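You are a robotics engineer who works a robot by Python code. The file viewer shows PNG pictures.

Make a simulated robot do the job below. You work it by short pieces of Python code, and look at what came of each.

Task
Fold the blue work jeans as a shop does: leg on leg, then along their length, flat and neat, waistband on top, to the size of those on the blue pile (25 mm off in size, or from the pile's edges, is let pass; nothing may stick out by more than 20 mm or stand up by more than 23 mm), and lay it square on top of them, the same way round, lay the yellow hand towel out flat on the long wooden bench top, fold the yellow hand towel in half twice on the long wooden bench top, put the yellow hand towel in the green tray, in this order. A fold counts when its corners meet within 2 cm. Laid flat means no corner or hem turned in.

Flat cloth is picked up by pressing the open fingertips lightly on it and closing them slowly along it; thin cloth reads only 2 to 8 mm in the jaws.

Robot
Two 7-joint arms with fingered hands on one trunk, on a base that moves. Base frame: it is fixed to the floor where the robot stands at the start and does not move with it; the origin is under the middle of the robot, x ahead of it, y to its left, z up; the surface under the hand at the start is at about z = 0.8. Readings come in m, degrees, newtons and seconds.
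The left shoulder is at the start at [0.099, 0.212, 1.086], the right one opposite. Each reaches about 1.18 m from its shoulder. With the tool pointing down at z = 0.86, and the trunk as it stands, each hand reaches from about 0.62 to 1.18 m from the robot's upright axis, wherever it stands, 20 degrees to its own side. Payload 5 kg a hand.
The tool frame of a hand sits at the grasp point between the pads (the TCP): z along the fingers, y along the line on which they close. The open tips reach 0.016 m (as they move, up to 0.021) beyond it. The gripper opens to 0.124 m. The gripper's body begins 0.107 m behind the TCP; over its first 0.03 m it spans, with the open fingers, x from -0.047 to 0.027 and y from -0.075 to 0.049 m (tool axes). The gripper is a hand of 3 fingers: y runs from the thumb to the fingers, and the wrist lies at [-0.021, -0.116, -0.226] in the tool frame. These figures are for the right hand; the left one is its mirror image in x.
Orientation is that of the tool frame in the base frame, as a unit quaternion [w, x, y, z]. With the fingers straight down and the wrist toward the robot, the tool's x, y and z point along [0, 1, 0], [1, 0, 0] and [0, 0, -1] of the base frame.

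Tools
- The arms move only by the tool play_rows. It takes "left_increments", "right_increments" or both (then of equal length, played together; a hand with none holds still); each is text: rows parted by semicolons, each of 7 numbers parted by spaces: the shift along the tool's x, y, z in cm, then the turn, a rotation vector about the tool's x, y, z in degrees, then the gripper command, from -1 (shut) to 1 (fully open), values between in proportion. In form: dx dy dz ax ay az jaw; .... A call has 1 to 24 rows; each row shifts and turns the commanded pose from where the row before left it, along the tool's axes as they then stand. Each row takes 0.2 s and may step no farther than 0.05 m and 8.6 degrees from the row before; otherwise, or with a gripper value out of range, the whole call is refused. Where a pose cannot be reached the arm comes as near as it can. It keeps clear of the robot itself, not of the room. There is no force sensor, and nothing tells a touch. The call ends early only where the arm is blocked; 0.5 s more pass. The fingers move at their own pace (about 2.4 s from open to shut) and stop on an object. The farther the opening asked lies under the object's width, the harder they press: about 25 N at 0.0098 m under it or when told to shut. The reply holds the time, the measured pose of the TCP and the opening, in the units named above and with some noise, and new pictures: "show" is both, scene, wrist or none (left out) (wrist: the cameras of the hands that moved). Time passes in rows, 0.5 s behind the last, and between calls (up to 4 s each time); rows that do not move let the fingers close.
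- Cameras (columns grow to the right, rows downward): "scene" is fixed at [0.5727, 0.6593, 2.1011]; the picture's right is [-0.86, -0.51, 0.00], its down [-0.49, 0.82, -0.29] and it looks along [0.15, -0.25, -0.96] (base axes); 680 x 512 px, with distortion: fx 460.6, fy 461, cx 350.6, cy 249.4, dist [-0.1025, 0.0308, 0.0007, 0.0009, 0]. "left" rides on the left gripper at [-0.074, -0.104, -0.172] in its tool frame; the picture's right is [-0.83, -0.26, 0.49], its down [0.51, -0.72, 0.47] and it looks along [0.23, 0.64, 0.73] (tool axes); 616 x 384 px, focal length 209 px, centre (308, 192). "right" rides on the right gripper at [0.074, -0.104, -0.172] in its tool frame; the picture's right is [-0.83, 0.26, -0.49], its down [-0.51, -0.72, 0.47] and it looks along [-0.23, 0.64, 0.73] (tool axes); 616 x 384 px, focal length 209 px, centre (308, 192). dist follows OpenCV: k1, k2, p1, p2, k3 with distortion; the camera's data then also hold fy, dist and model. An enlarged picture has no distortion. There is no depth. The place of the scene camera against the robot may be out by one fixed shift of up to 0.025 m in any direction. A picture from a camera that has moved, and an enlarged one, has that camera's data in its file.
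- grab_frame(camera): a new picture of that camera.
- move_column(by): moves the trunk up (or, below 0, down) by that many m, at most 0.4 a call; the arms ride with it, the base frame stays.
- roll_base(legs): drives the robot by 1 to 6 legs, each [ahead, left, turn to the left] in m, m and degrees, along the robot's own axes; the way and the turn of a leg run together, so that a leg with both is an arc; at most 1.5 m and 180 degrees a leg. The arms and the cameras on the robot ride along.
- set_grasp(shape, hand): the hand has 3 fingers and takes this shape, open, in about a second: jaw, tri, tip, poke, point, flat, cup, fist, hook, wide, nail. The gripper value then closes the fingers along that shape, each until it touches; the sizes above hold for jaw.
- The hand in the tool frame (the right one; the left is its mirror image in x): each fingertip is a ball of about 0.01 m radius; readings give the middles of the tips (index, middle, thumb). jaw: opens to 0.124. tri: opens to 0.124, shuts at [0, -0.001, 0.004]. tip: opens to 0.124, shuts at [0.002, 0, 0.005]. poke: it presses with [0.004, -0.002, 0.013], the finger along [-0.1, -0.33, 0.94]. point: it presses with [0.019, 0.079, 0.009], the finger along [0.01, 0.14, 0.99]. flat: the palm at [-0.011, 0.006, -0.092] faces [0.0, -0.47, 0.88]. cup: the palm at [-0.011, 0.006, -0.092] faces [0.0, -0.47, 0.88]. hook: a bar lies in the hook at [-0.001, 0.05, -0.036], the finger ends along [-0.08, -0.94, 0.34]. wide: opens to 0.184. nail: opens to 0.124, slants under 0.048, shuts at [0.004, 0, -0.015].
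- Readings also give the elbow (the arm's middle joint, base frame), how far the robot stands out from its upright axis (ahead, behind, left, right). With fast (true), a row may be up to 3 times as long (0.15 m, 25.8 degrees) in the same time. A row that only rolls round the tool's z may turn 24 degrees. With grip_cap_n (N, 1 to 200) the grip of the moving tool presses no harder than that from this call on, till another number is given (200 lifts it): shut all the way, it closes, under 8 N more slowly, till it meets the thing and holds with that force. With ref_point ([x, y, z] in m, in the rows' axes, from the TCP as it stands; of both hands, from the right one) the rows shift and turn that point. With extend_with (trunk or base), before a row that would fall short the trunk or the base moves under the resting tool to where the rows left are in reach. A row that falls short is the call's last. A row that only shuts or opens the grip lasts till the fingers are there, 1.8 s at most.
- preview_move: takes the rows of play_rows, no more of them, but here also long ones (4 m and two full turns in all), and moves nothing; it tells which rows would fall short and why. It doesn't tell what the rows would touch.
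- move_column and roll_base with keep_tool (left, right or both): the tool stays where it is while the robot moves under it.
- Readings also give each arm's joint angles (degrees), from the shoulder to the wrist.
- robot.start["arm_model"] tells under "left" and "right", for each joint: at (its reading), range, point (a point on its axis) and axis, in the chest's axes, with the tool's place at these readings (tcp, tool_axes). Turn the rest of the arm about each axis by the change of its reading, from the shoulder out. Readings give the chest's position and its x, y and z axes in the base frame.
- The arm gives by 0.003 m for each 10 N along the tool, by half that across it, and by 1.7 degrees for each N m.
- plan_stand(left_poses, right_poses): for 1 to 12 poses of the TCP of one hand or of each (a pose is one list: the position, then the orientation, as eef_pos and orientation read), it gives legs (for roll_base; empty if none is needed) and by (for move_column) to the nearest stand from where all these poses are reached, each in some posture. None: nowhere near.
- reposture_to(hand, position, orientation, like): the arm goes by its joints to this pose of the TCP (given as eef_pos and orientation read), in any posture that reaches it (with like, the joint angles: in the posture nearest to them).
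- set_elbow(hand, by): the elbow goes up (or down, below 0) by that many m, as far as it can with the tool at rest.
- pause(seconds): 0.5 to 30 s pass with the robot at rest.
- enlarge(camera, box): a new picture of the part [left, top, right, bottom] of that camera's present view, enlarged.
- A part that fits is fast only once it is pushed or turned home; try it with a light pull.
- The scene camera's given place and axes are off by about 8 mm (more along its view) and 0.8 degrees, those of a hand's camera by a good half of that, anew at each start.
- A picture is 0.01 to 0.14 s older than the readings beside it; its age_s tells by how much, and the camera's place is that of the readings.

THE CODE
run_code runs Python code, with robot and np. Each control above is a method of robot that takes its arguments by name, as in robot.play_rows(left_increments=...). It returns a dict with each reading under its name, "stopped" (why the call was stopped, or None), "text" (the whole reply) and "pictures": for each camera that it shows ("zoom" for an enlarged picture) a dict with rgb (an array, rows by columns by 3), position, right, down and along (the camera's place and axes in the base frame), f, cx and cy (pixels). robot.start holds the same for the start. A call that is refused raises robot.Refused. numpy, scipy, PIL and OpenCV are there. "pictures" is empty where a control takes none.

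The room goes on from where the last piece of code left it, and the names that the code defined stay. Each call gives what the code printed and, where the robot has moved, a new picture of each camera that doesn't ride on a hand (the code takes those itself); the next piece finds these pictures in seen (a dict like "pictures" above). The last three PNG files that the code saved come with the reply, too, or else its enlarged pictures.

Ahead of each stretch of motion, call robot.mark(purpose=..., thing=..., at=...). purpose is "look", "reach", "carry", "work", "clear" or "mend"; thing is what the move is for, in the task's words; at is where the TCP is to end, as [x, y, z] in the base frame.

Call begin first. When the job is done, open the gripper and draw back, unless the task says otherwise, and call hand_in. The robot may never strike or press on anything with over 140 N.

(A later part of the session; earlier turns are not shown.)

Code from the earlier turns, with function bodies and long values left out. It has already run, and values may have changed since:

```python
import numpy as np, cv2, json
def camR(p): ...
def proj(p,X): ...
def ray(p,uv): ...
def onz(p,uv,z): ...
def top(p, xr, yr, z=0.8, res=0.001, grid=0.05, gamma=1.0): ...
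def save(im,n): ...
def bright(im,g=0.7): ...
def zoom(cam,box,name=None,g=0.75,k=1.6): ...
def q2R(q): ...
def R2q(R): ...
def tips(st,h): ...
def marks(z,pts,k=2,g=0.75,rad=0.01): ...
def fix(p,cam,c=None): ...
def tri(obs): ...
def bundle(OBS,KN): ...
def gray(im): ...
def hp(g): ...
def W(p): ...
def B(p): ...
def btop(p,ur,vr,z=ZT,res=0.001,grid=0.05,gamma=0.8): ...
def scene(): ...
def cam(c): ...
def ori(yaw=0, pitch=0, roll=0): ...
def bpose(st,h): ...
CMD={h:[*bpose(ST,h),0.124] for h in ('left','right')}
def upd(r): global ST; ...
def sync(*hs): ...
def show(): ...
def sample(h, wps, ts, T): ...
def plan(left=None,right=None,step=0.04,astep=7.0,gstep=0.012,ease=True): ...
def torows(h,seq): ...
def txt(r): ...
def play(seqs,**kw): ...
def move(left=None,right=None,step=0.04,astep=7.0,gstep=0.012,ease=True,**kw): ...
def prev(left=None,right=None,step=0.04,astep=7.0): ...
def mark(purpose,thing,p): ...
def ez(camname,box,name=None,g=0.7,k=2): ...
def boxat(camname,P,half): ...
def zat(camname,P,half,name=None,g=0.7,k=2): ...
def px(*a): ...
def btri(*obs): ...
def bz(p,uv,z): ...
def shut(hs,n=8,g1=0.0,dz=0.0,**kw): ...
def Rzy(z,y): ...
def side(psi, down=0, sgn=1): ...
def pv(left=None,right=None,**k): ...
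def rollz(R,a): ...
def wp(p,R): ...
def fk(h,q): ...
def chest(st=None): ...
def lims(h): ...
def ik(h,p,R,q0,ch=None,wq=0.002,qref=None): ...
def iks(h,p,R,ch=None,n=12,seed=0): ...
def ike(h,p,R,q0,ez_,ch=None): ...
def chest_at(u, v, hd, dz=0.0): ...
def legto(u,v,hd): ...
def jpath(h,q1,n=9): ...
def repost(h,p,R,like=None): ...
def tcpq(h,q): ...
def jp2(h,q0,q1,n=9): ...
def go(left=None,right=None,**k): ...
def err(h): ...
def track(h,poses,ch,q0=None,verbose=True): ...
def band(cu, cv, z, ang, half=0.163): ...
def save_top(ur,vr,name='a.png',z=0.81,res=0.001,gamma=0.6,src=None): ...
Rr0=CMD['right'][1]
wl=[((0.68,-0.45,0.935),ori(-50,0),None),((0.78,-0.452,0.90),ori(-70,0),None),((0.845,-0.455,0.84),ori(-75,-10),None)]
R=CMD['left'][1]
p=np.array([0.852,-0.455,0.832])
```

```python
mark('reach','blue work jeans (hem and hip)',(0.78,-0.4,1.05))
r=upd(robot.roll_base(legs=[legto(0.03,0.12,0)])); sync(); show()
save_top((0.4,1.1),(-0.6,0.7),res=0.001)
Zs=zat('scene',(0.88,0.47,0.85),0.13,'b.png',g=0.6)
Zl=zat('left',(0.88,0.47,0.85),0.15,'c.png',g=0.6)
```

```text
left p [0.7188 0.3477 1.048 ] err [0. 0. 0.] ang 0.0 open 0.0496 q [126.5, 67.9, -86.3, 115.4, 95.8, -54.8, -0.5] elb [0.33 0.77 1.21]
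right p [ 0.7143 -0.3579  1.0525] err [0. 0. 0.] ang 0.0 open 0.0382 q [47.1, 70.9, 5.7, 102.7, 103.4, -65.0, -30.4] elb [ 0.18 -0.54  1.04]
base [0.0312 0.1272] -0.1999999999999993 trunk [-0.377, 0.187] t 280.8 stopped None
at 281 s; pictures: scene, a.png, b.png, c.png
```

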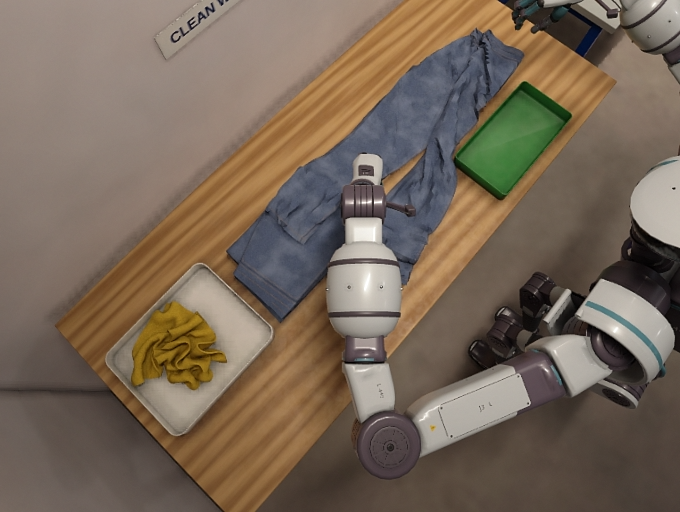

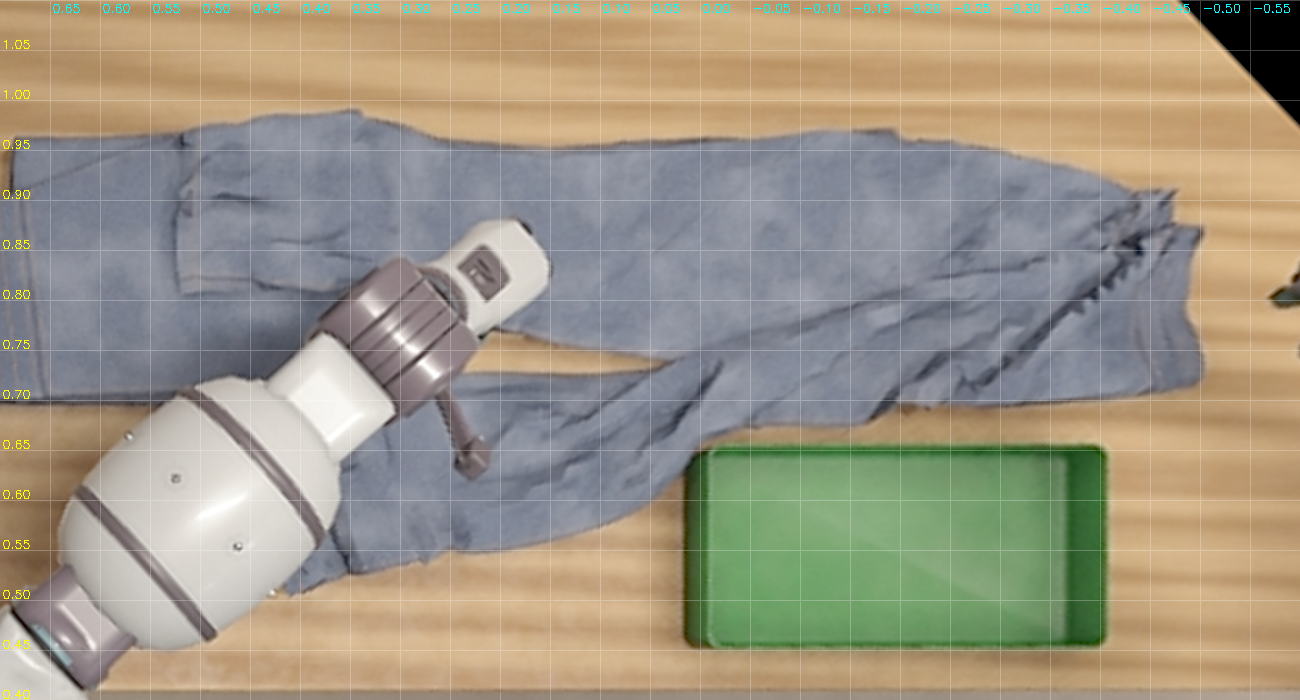

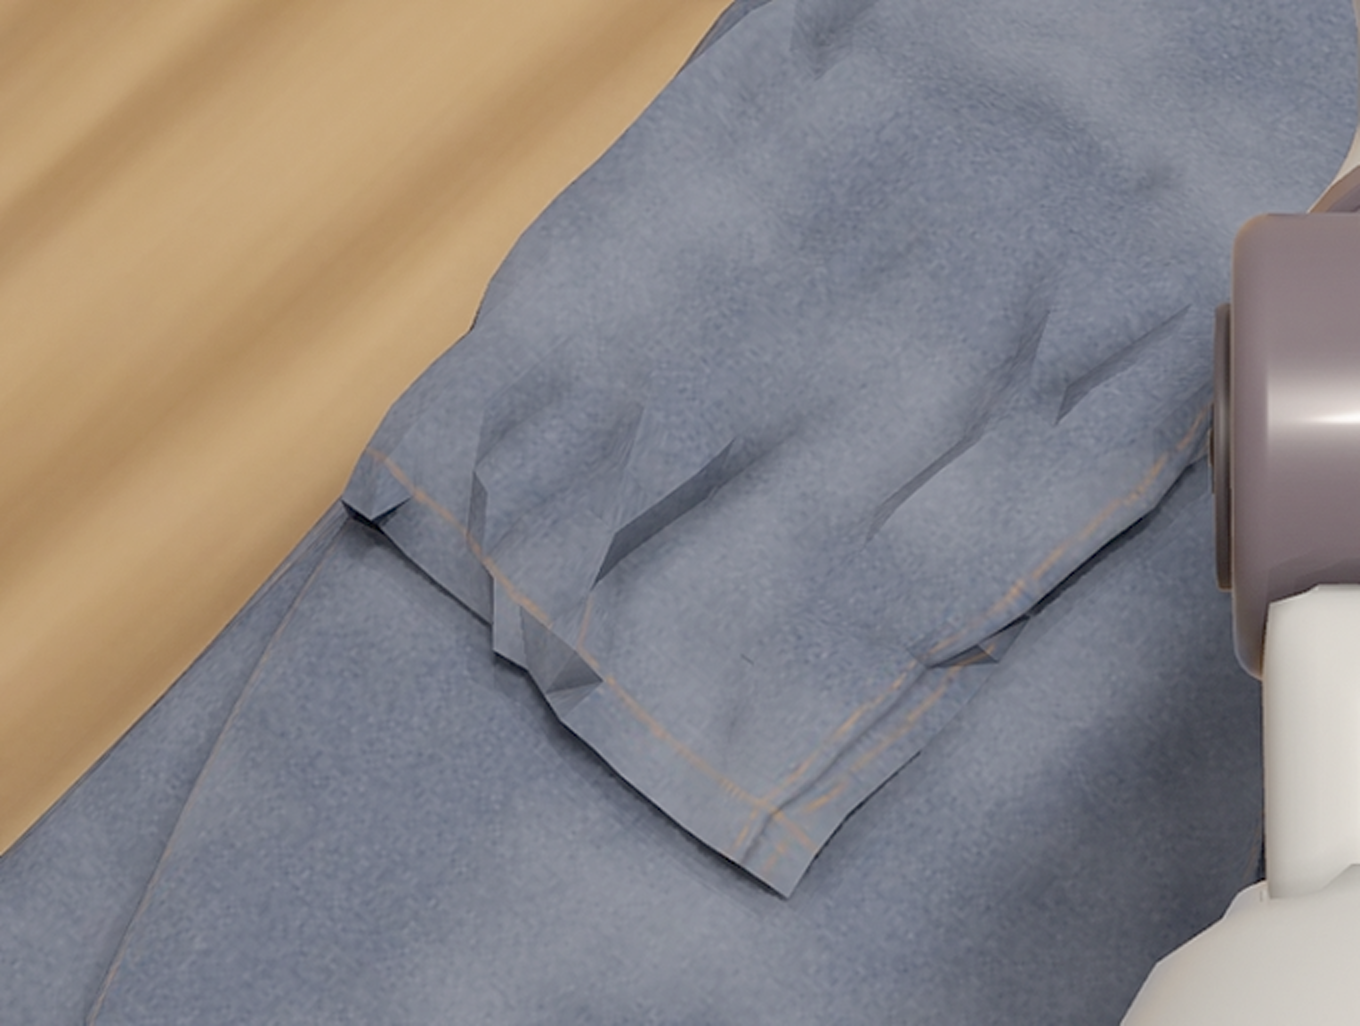

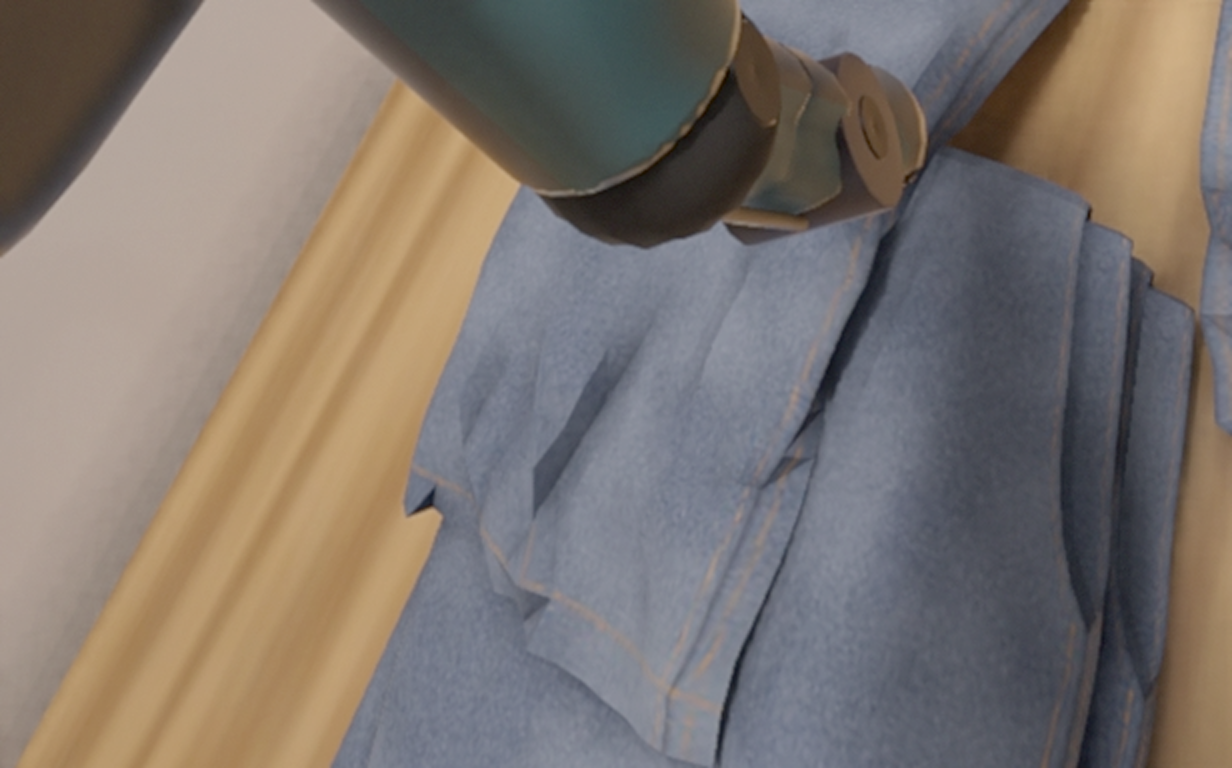

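```python
Zs=zat('scene',(0.80,-0.25,0.82),0.17,'a.png',g=0.6)
Zr=zat('right',(0.80,-0.22,0.82),0.2,'b.png',g=0.6)
Zl=zat('left',(0.61,0.38,0.81),0.12,'c.png',g=0.6)
```

```text
at 281 s; pictures: a.png, b.png, c.png
```

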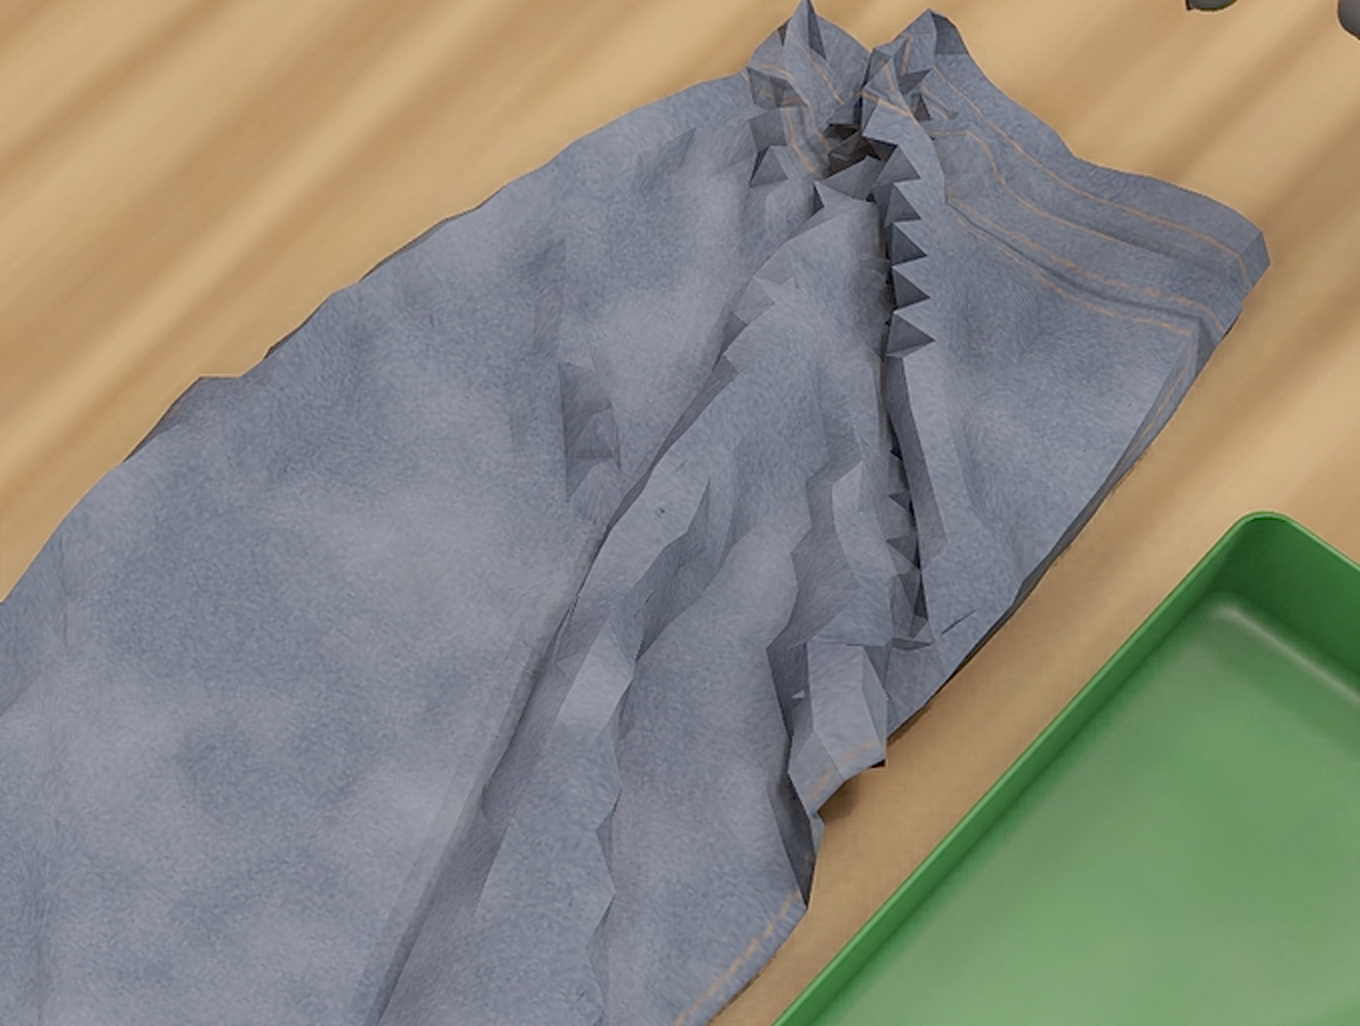

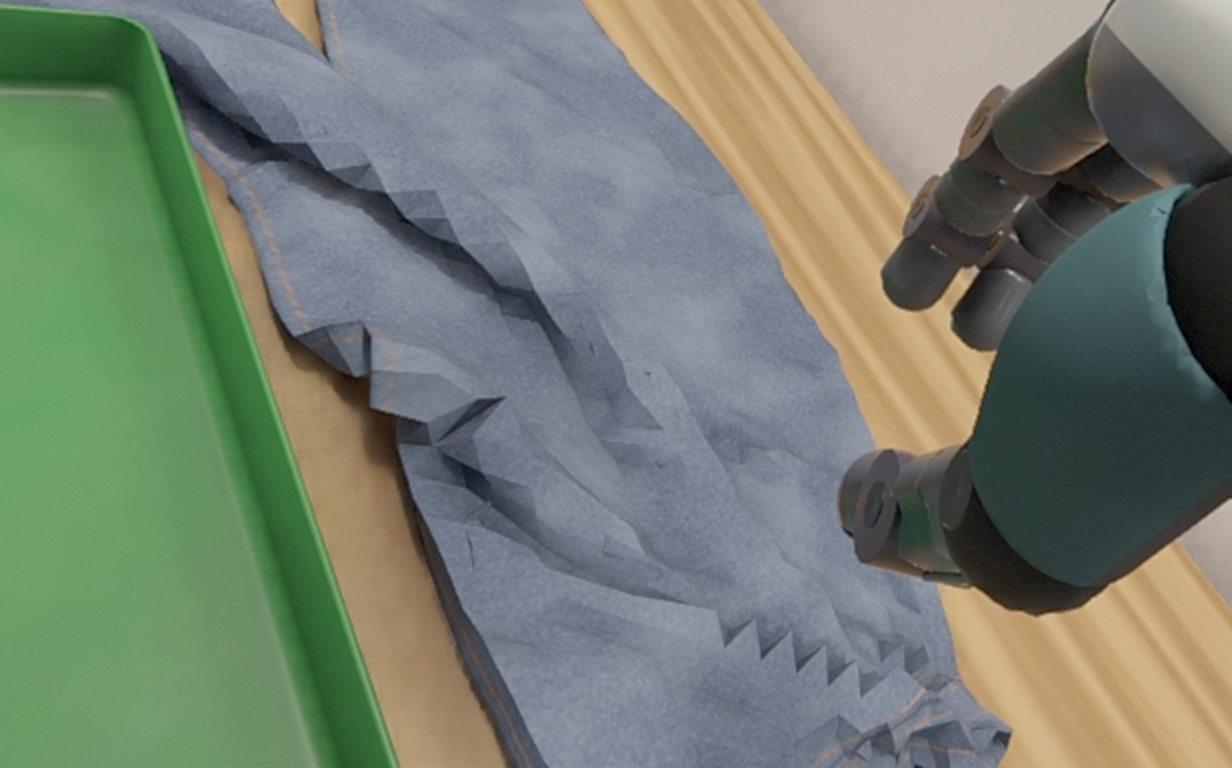

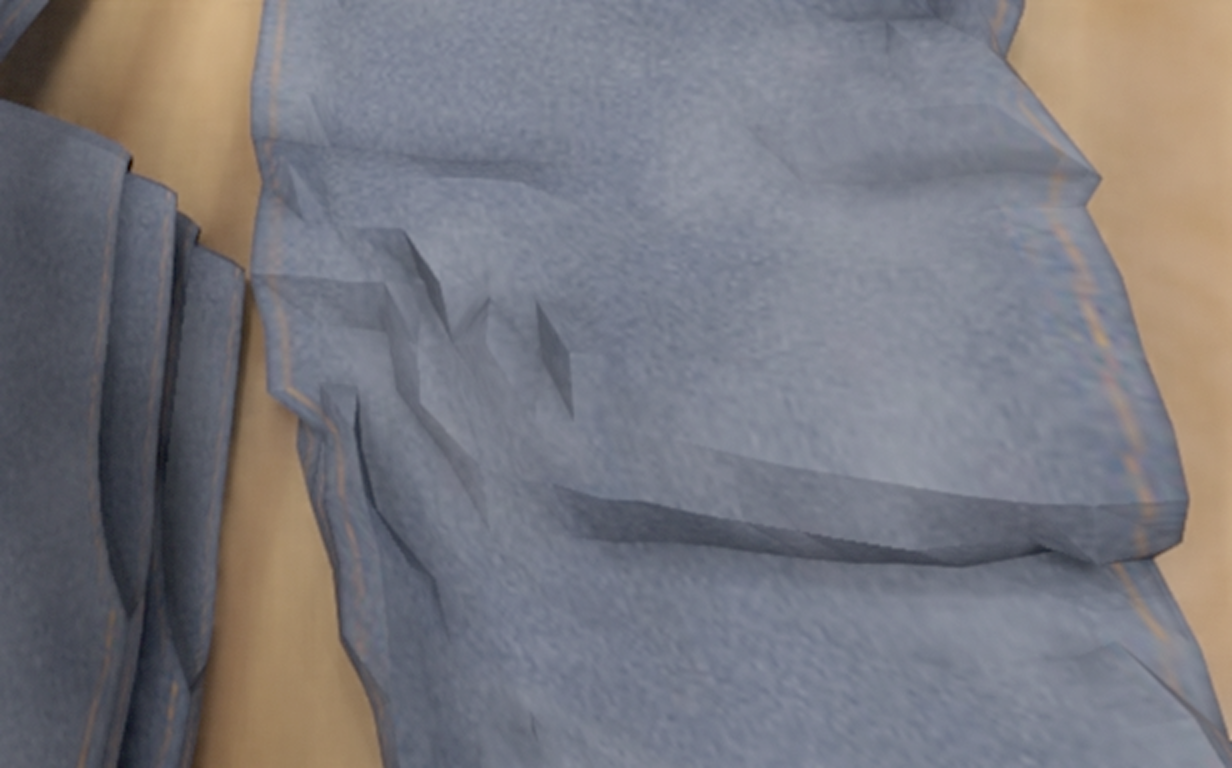

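```python
print(btri((Zs,(661,510)),(Zr,(648,373))))
print(btri((Zs,(710,480)),(Zr,(660,428))))
print(btri((Zs,(636,660)),(Zr,(535,293))))
print(btri((Zs,(886,766)),(Zr,(371,407))))
print(btri((Zs,(726,352)),(Zr,(790,560))))
PL=np.array([0.631,0.441,0.817]); RL=ori(-65,0); PR=np.array([0.81,-0.215,0.835]); RR=ori(15,0)
mark('reach','blue work jeans (top leg: hip edge and hem corner)',PR)
ok=go(left=[(PL+[0,0,0.07],RL,0.05)],right=[(PR+[0,0,0.07],RR,0.05)]); show()
Zr=zat('right',(0.81,-0.2,0.83),0.1,'a.png',g=0.6)
Zl=zat('left',PL,0.09,'b.png',g=0.6)
Zs2=zat('scene',(0.82,-0.2,0.83),0.1,'c.png',g=0.6)
```

```text
(array([ 0.8   , -0.2303,  0.8472]), [array([1., 2.]), array([ 2., -0.])])
(array([ 0.7966, -0.2572,  0.8398]), [array([1., 3.]), array([ 2., -1.])])
(array([ 0.7661, -0.1732,  0.8496]), [array([4., 8.]), array([ 7., -1.])])
(array([ 0.6825, -0.2078,  0.8371]), [array([ 0., -0.]), array([ 0., -0.])])
(array([ 0.8409, -0.3344,  0.8096]), [array([ -4., -17.]), array([-11.,   2.])])
left p [0.6321 0.4431 0.8862] err [ 1.1  2.1 -0.8] ang 0.2 open 0.0496 q [112.5, 79.3, -89.8, 117.2, 105.0, -51.3, -34.9] elb [0.23 0.8  1.17]
right p [ 0.8121 -0.2133  0.9039] err [ 2.1  1.7 -1.1] ang 0.4 open 0.0479 q [72.7, 52.4, -30.3, 104.2, 55.6, -76.6, 16.0] elb [ 0.33 -0.46  0.98]
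base [0.0312 0.1275] -0.1999999999999993 trunk [-0.377, 0.187] t 282.6 stopped None
at 283 s; pictures: scene, a.png, b.png, c.png
```

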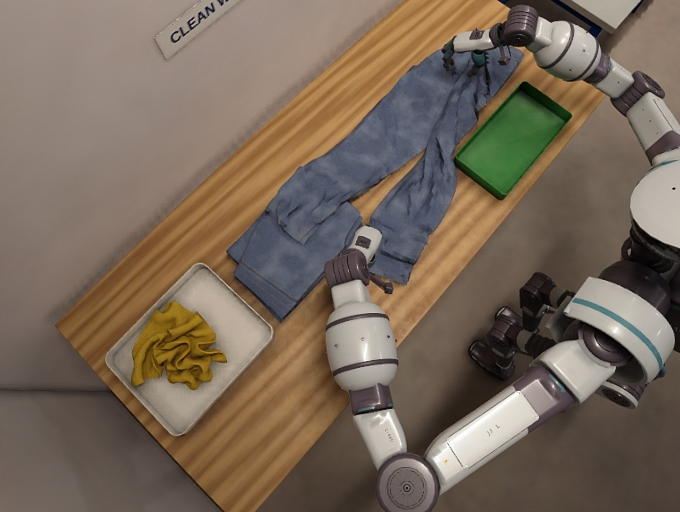

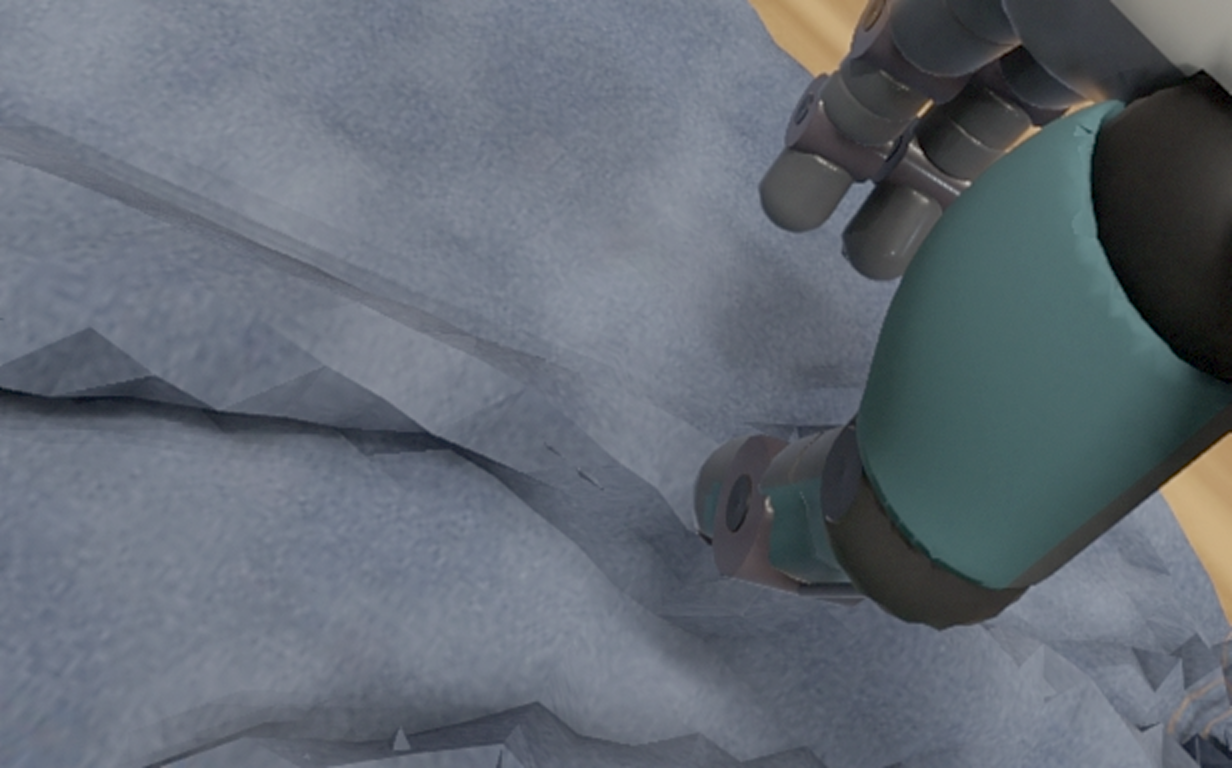

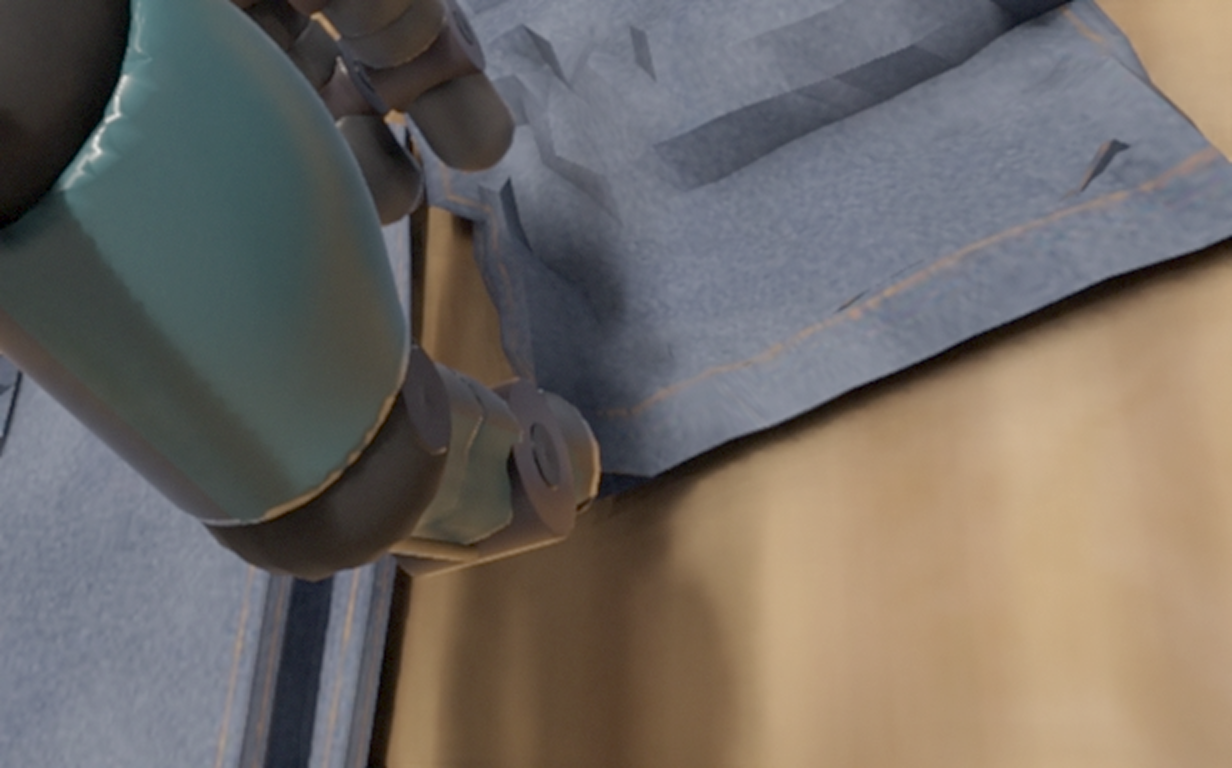

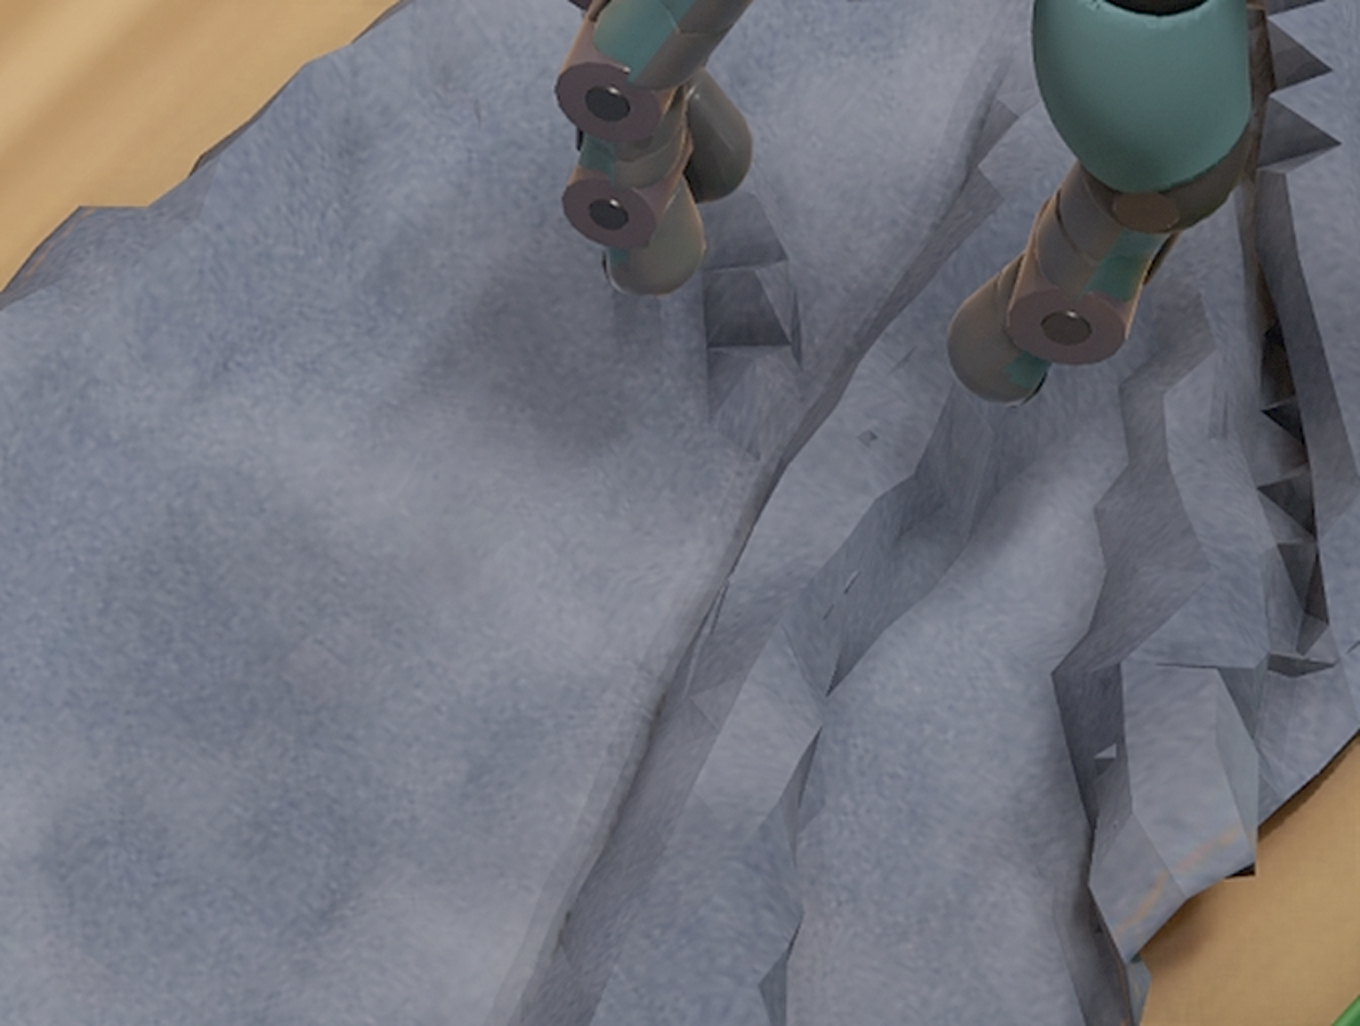

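```python
Zs3=zat('scene',(0.75,0.02,0.82),0.12,'a.png',g=0.6)
Zl3=zat('left',(0.76,-0.02,0.82),0.14,'b.png',g=0.6)
Zr3=zat('right',(0.75,0.02,0.82),0.14,'c.png',g=0.6)
```

```text
at 283 s; pictures: a.png, b.png, c.png
```

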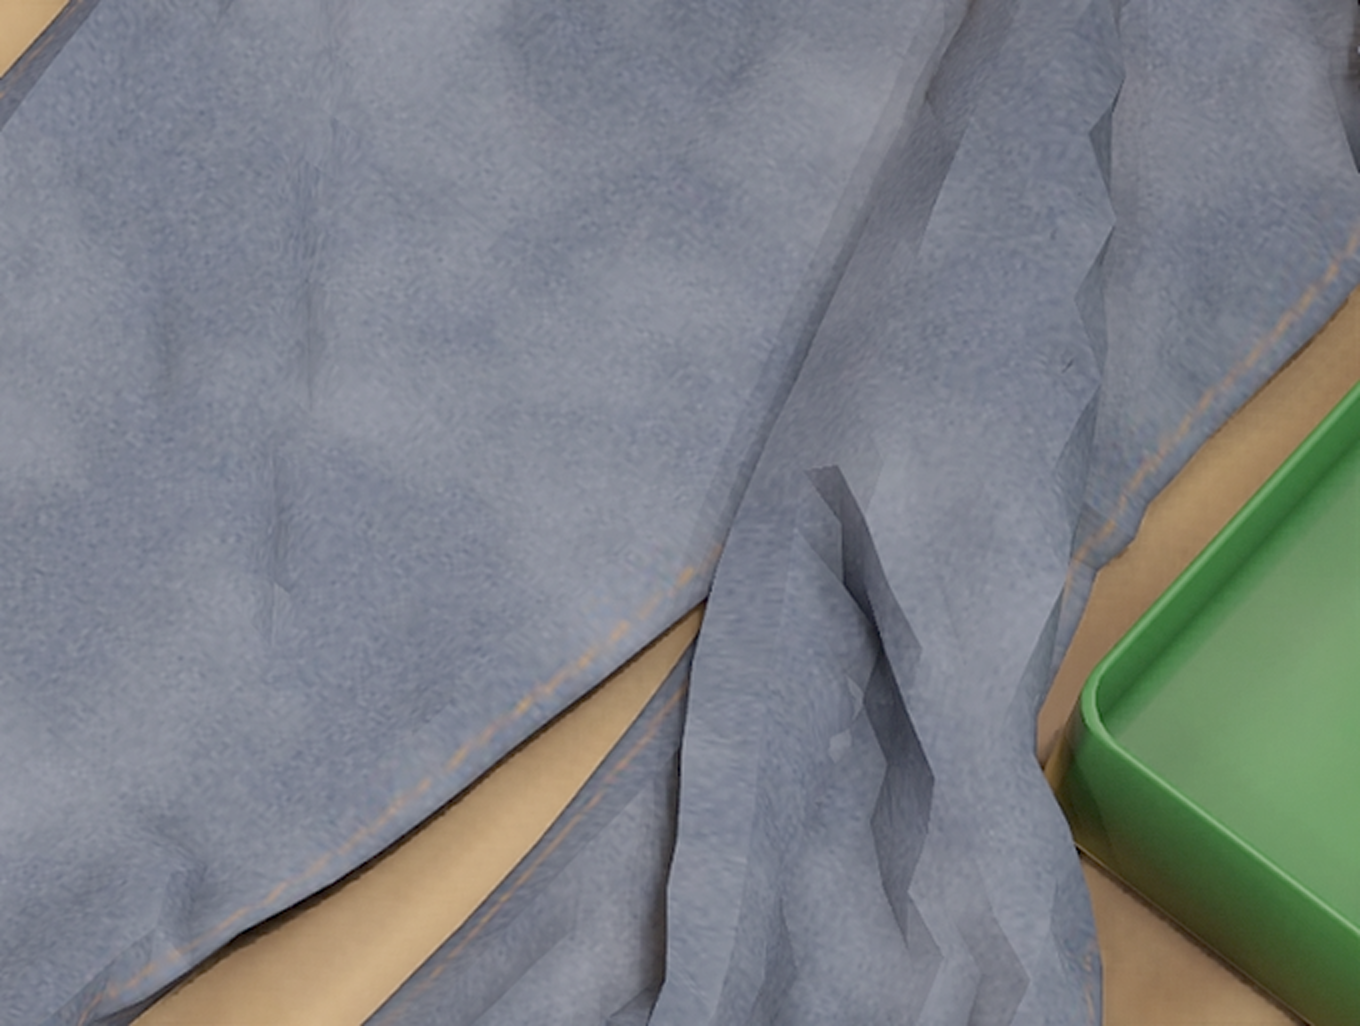

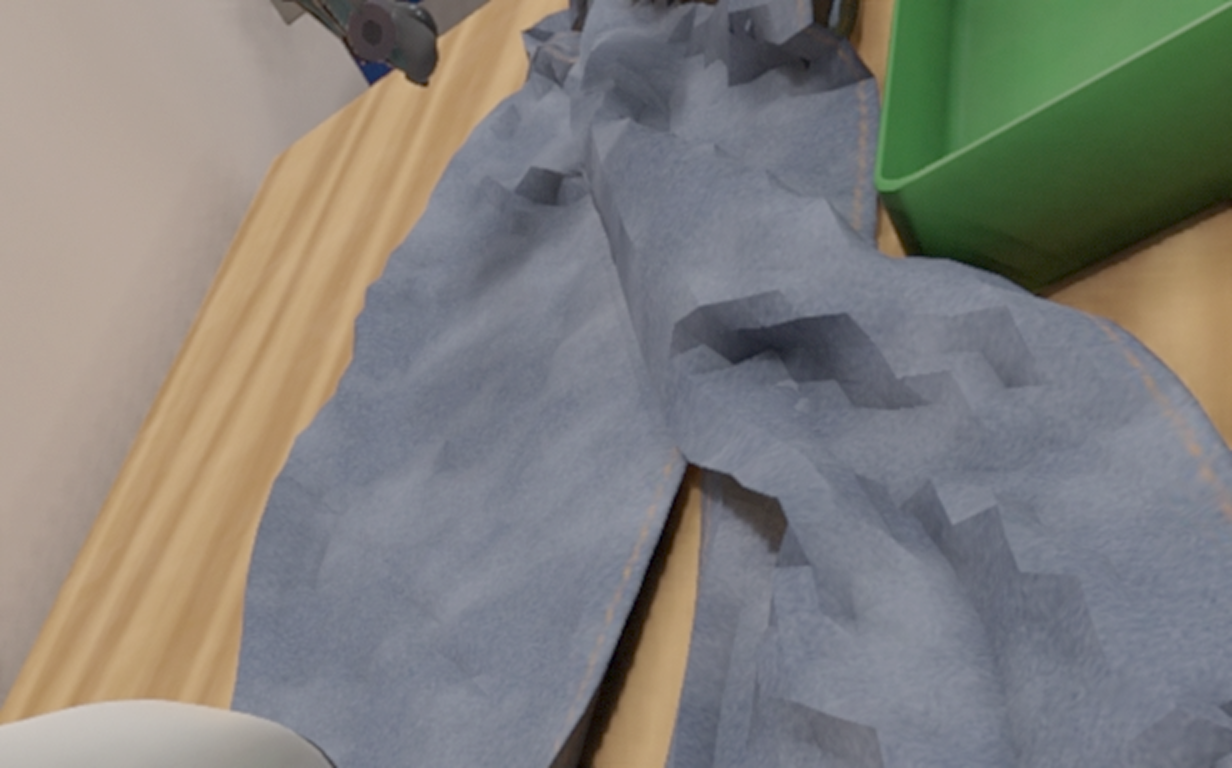

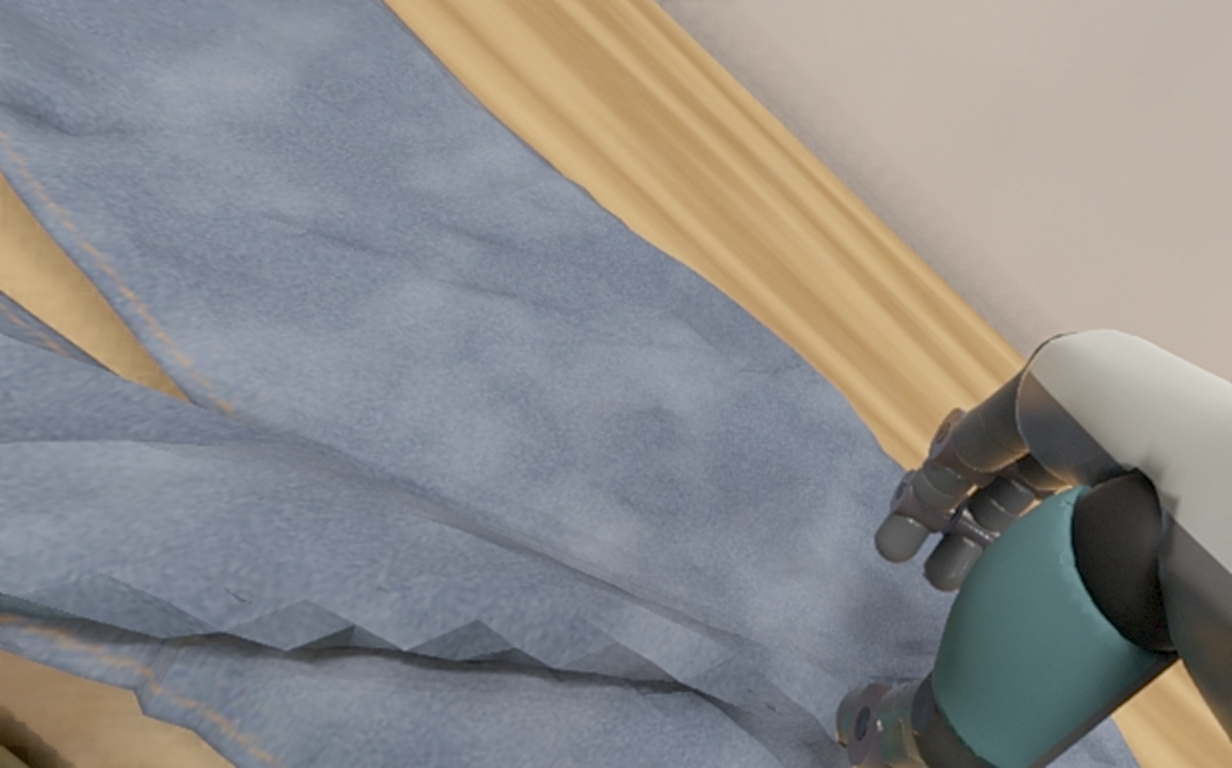

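```python
Zk=zat('scene',(0.72,0.16,0.81),0.13)
save_top((0.6,0.85),(0.0,0.3),res=0.0004,src=Zk,z=0.808)
Zh=zat('scene',(0.88,0.48,0.85),0.13)
save_top((0.75,1.0),(0.32,0.62),'b.png',res=0.0004,src=Zh,z=0.853)
save_top((0.52,0.72),(0.35,0.52),'c.png',res=0.0003,src=Zl,z=0.808)
```

```text
at 283 s; pictures: a.png, b.png, c.png
```

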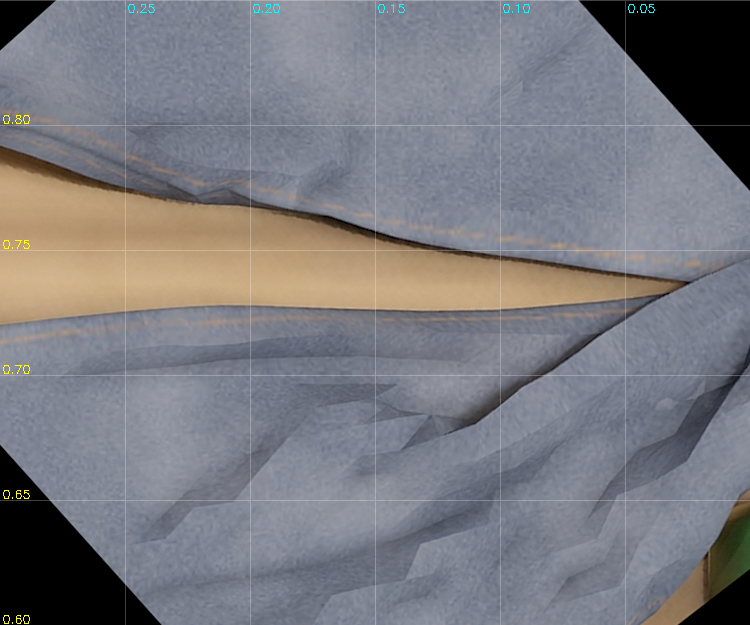

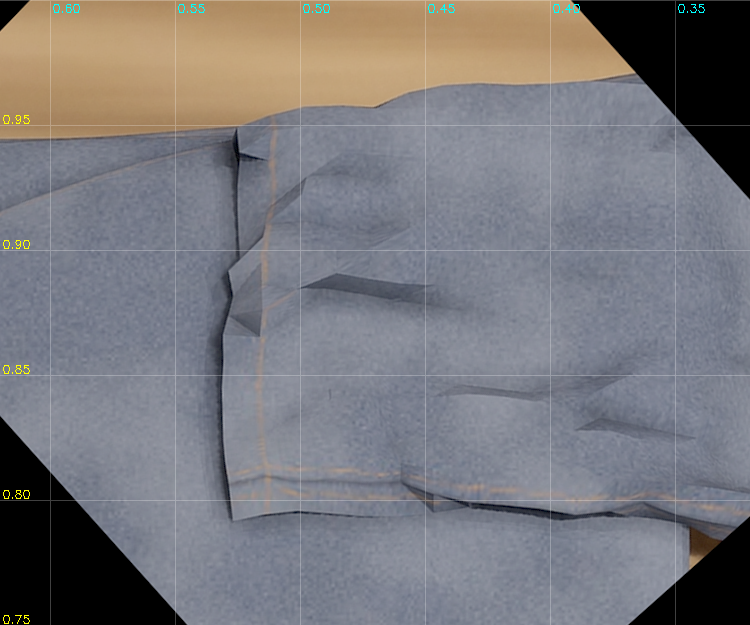

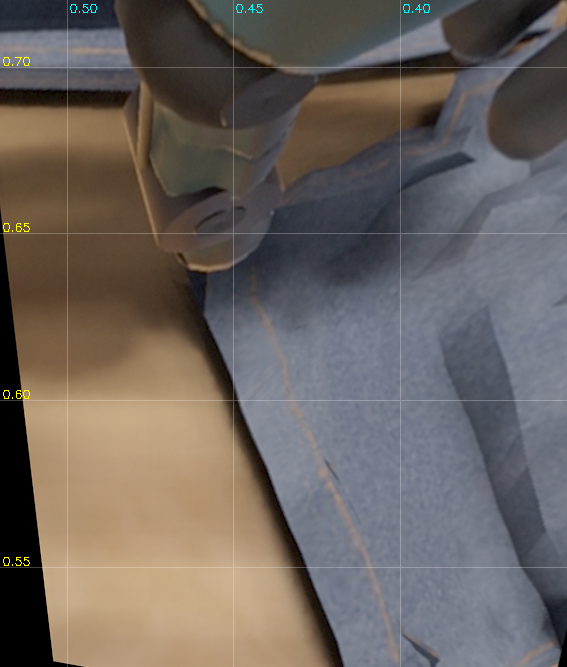

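```python
PR=np.array([0.713,0.175,0.8165]); RR=ori(8,0); PL=np.array([0.633,0.443,0.8165])
mark('reach','blue work jeans (top leg: knee and hem corner)',PR)
ok=go(right=[((0.76,0.0,0.92),ori(10,0),0.04),(PR+[0,0,0.045],RR,0.036)],left=[(PL+[0,0,0.06],RL,0.05),(PL+[0,0,0.045],RL,0.05)]); show()
ok=go(left=[(PL-err('left'),RL,None)],right=[(PR-err('right'),RR,None)],step=0.025); show()
Zr=zat('right',PR,0.06,'a.png',g=0.6)
shut(['left','right'],7); show()
Zr=zat('right',PR,0.06,'b.png',g=0.6); Zl=zat('left',PL,0.06,'c.png',g=0.6)
```

```text
!! clock: 285.9
left_eef_pos: [0.7068, 0.3174, 0.8673]
left_orientation: [-0.002, 0.992, 0.124, 0.001]
left_opening: 0.0496
left_shape: jaw
left_fingertips: [[-0.0089, 0.0344, 0.0048], [0.0148, 0.0355, 0.0048], [0.0002, -0.0355, 0.0025]]
left_joint angles: [110.9, 78.9, -90.0, 116.4, 104.3, -50.0, -35.6]
left_elbow: [0.3829, 0.7403, 1.1576]
right_eef_pos: [0.7438, -0.0379, 0.9004]
right_orientation: [0.006, 0.72, 0.694, 0.001]
right_opening: 0.0369
right_shape: jaw
right_fingertips: [[0.0084, 0.0281, 0.0048], [-0.0168, 0.0277, 0.0049], [-0.0002, -0.0302, 0.0044]]
right_joint angles: [82.0, 29.1, -51.0, 117.9, 32.0, -97.5, 50.9]
right_elbow: [0.3945, -0.3772, 0.9274]
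left joints allow a turn about the tool's z of: [160.0, -170.0]
right joints allow a turn about the tool's z of: [100.0, -230.0]
trunk travel left (down, up): [-0.376, 0.187]
robot x, y, heading: [0.0546, 0.1192, -11.0]
stands out: [0.786, 0.278, 0.755, 0.511]
chest position: [0.1167, 0.1045, 1.1928]
chest axes: [[0.8403, -0.1625, -0.5171], [0.1898, 0.9818, -0.0001], [0.5078, -0.098, 0.8559]]
stopped in row 11 (right hand): the arm was blocked; the commanded pose is now the measured one
left p [0.6348 0.4442 0.8673] err [1.8 1.2 5.8] ang 0.3 open 0.0496 q [110.9, 78.9, -90.0, 116.4, 104.3, -50.0, -35.6] elb [0.24 0.8  1.16]
right p [0.7377 0.1021 0.9004] err [ 24.7 -72.9  38.9] ang 1.0 open 0.0369 q [82.0, 29.1, -51.0, 117.9, 32.0, -97.5, 50.9] elb [ 0.46 -0.3   0.93]
base [0.0313 0.1273] -0.1999999999999993 trunk [-0.376, 0.187] t 285.9 stopped stopped in row 11 (right hand): the arm was blocked; the commanded pose is now the measured one
!! clock: 288.0
left_eef_pos: [0.7034, 0.3166, 0.8446]
left_orientation: [-0.002, 0.992, 0.124, 0.001]
left_opening: 0.0496
left_shape: jaw
left_fingertips: [[-0.0089, 0.0344, 0.0048], [0.0148, 0.0355, 0.0048], [0.0002, -0.0355, 0.0025]]
left_joint angles: [108.4, 78.6, -90.0, 116.1, 103.3, -48.0, -36.4]
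left_elbow: [0.3852, 0.7381, 1.1497]
right_eef_pos: [0.7431, -0.0103, 0.8721]
right_orientation: [0.009, 0.721, 0.692, 0.004]
right_opening: 0.0369
right_shape: jaw
right_fingertips: [[0.0084, 0.0281, 0.0048], [-0.0168, 0.0277, 0.0049], [-0.0002, -0.0302, 0.0044]]
right_joint angles: [82.9, 28.4, -56.8, 117.0, 29.9, -94.9, 55.3]
right_elbow: [0.4008, -0.3727, 0.9261]
left joints allow a turn about the tool's z of: [160.0, -170.0]
right joints allow a turn about the tool's z of: [30.0, -230.0]
trunk travel left (down, up): [-0.376, 0.187]
robot x, y, heading: [0.0546, 0.1192, -11.0]
stands out: [0.78, 0.278, 0.754, 0.502]
chest position: [0.1168, 0.1043, 1.1928]
chest axes: [[0.8403, -0.1623, -0.5172], [0.1897, 0.9818, 0.0], [0.5078, -0.0981, 0.8559]]
stopped in row 5 (right hand): the arm was blocked; the commanded pose is now the measured one
left p [0.6316 0.4428 0.8446] err [ 0.4  1.  33.9] ang 0.3 open 0.0496 q [108.4, 78.6, -90.0, 116.1, 103.3, -48.0, -36.4] elb [0.24 0.8  1.15]
right p [0.7319 0.1291 0.8721] err [  43.6 -118.7   94.5] ang 1.2 open 0.0369 q [82.9, 28.4, -56.8, 117.0, 29.9, -94.9, 55.3] elb [ 0.46 -0.29  0.93]
base [0.0313 0.1273] -0.1999999999999993 trunk [-0.376, 0.187] t 288.0 stopped stopped in row 5 (right hand): the arm was blocked; the commanded pose is now the measured one
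!! clock: 292.7
left_eef_pos: [0.7032, 0.3186, 0.8443]
left_orientation: [-0.002, 0.992, 0.124, 0.0]
left_opening: 0.0
left_shape: jaw
left_fingertips: [[-0.0089, 0.0051, 0.005], [0.0147, 0.0071, 0.0053], [0.0001, -0.0086, 0.0045]]
left_joint angles: [108.3, 78.6, -90.1, 116.0, 103.3, -47.9, -36.4]
left_elbow: [0.3852, 0.7381, 1.1497]
right_eef_pos: [0.7431, -0.0102, 0.8719]
right_orientation: [0.007, 0.722, 0.692, 0.003]
right_opening: 0.0
right_shape: jaw
right_fingertips: [[0.0082, 0.0066, 0.0047], [-0.0159, 0.0039, 0.003], [-0.001, -0.0059, 0.0018]]
right_joint angles: [82.8, 28.4, -56.8, 116.9, 30.0, -94.9, 55.3]
right_elbow: [0.4008, -0.3727, 0.9261]
left joints allow a turn about the tool's z of: [160.0, -170.0]
right joints allow a turn about the tool's z of: [30.0, -230.0]
trunk travel left (down, up): [-0.376, 0.187]
robot x, y, heading: [0.0545, 0.1194, -11.0]
stands out: [0.762, 0.278, 0.754, 0.502]
chest position: [0.1167, 0.1045, 1.1931]
chest axes: [[0.8405, -0.1623, -0.5169], [0.1896, 0.9819, 0.0], [0.5076, -0.098, 0.856]]
left p [0.631  0.4447 0.8443] err [-0.1  2.9 33.6] ang 0.2 open 0.0 q [108.3, 78.6, -90.1, 116.0, 103.3, -47.9, -36.4] elb [0.24 0.8  1.15]
right p [0.7318 0.1292 0.8719] err [  43.6 -118.6   94.3] ang 0.9 open 0.0 q [82.8, 28.4, -56.8, 116.9, 30.0, -94.9, 55.3] elb [ 0.46 -0.29  0.93]
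base [0.0312 0.1275] -0.1999999999999993 trunk [-0.376, 0.187] t 292.7 stopped None
at 293 s; pictures: scene, a.png, b.png, c.png
```

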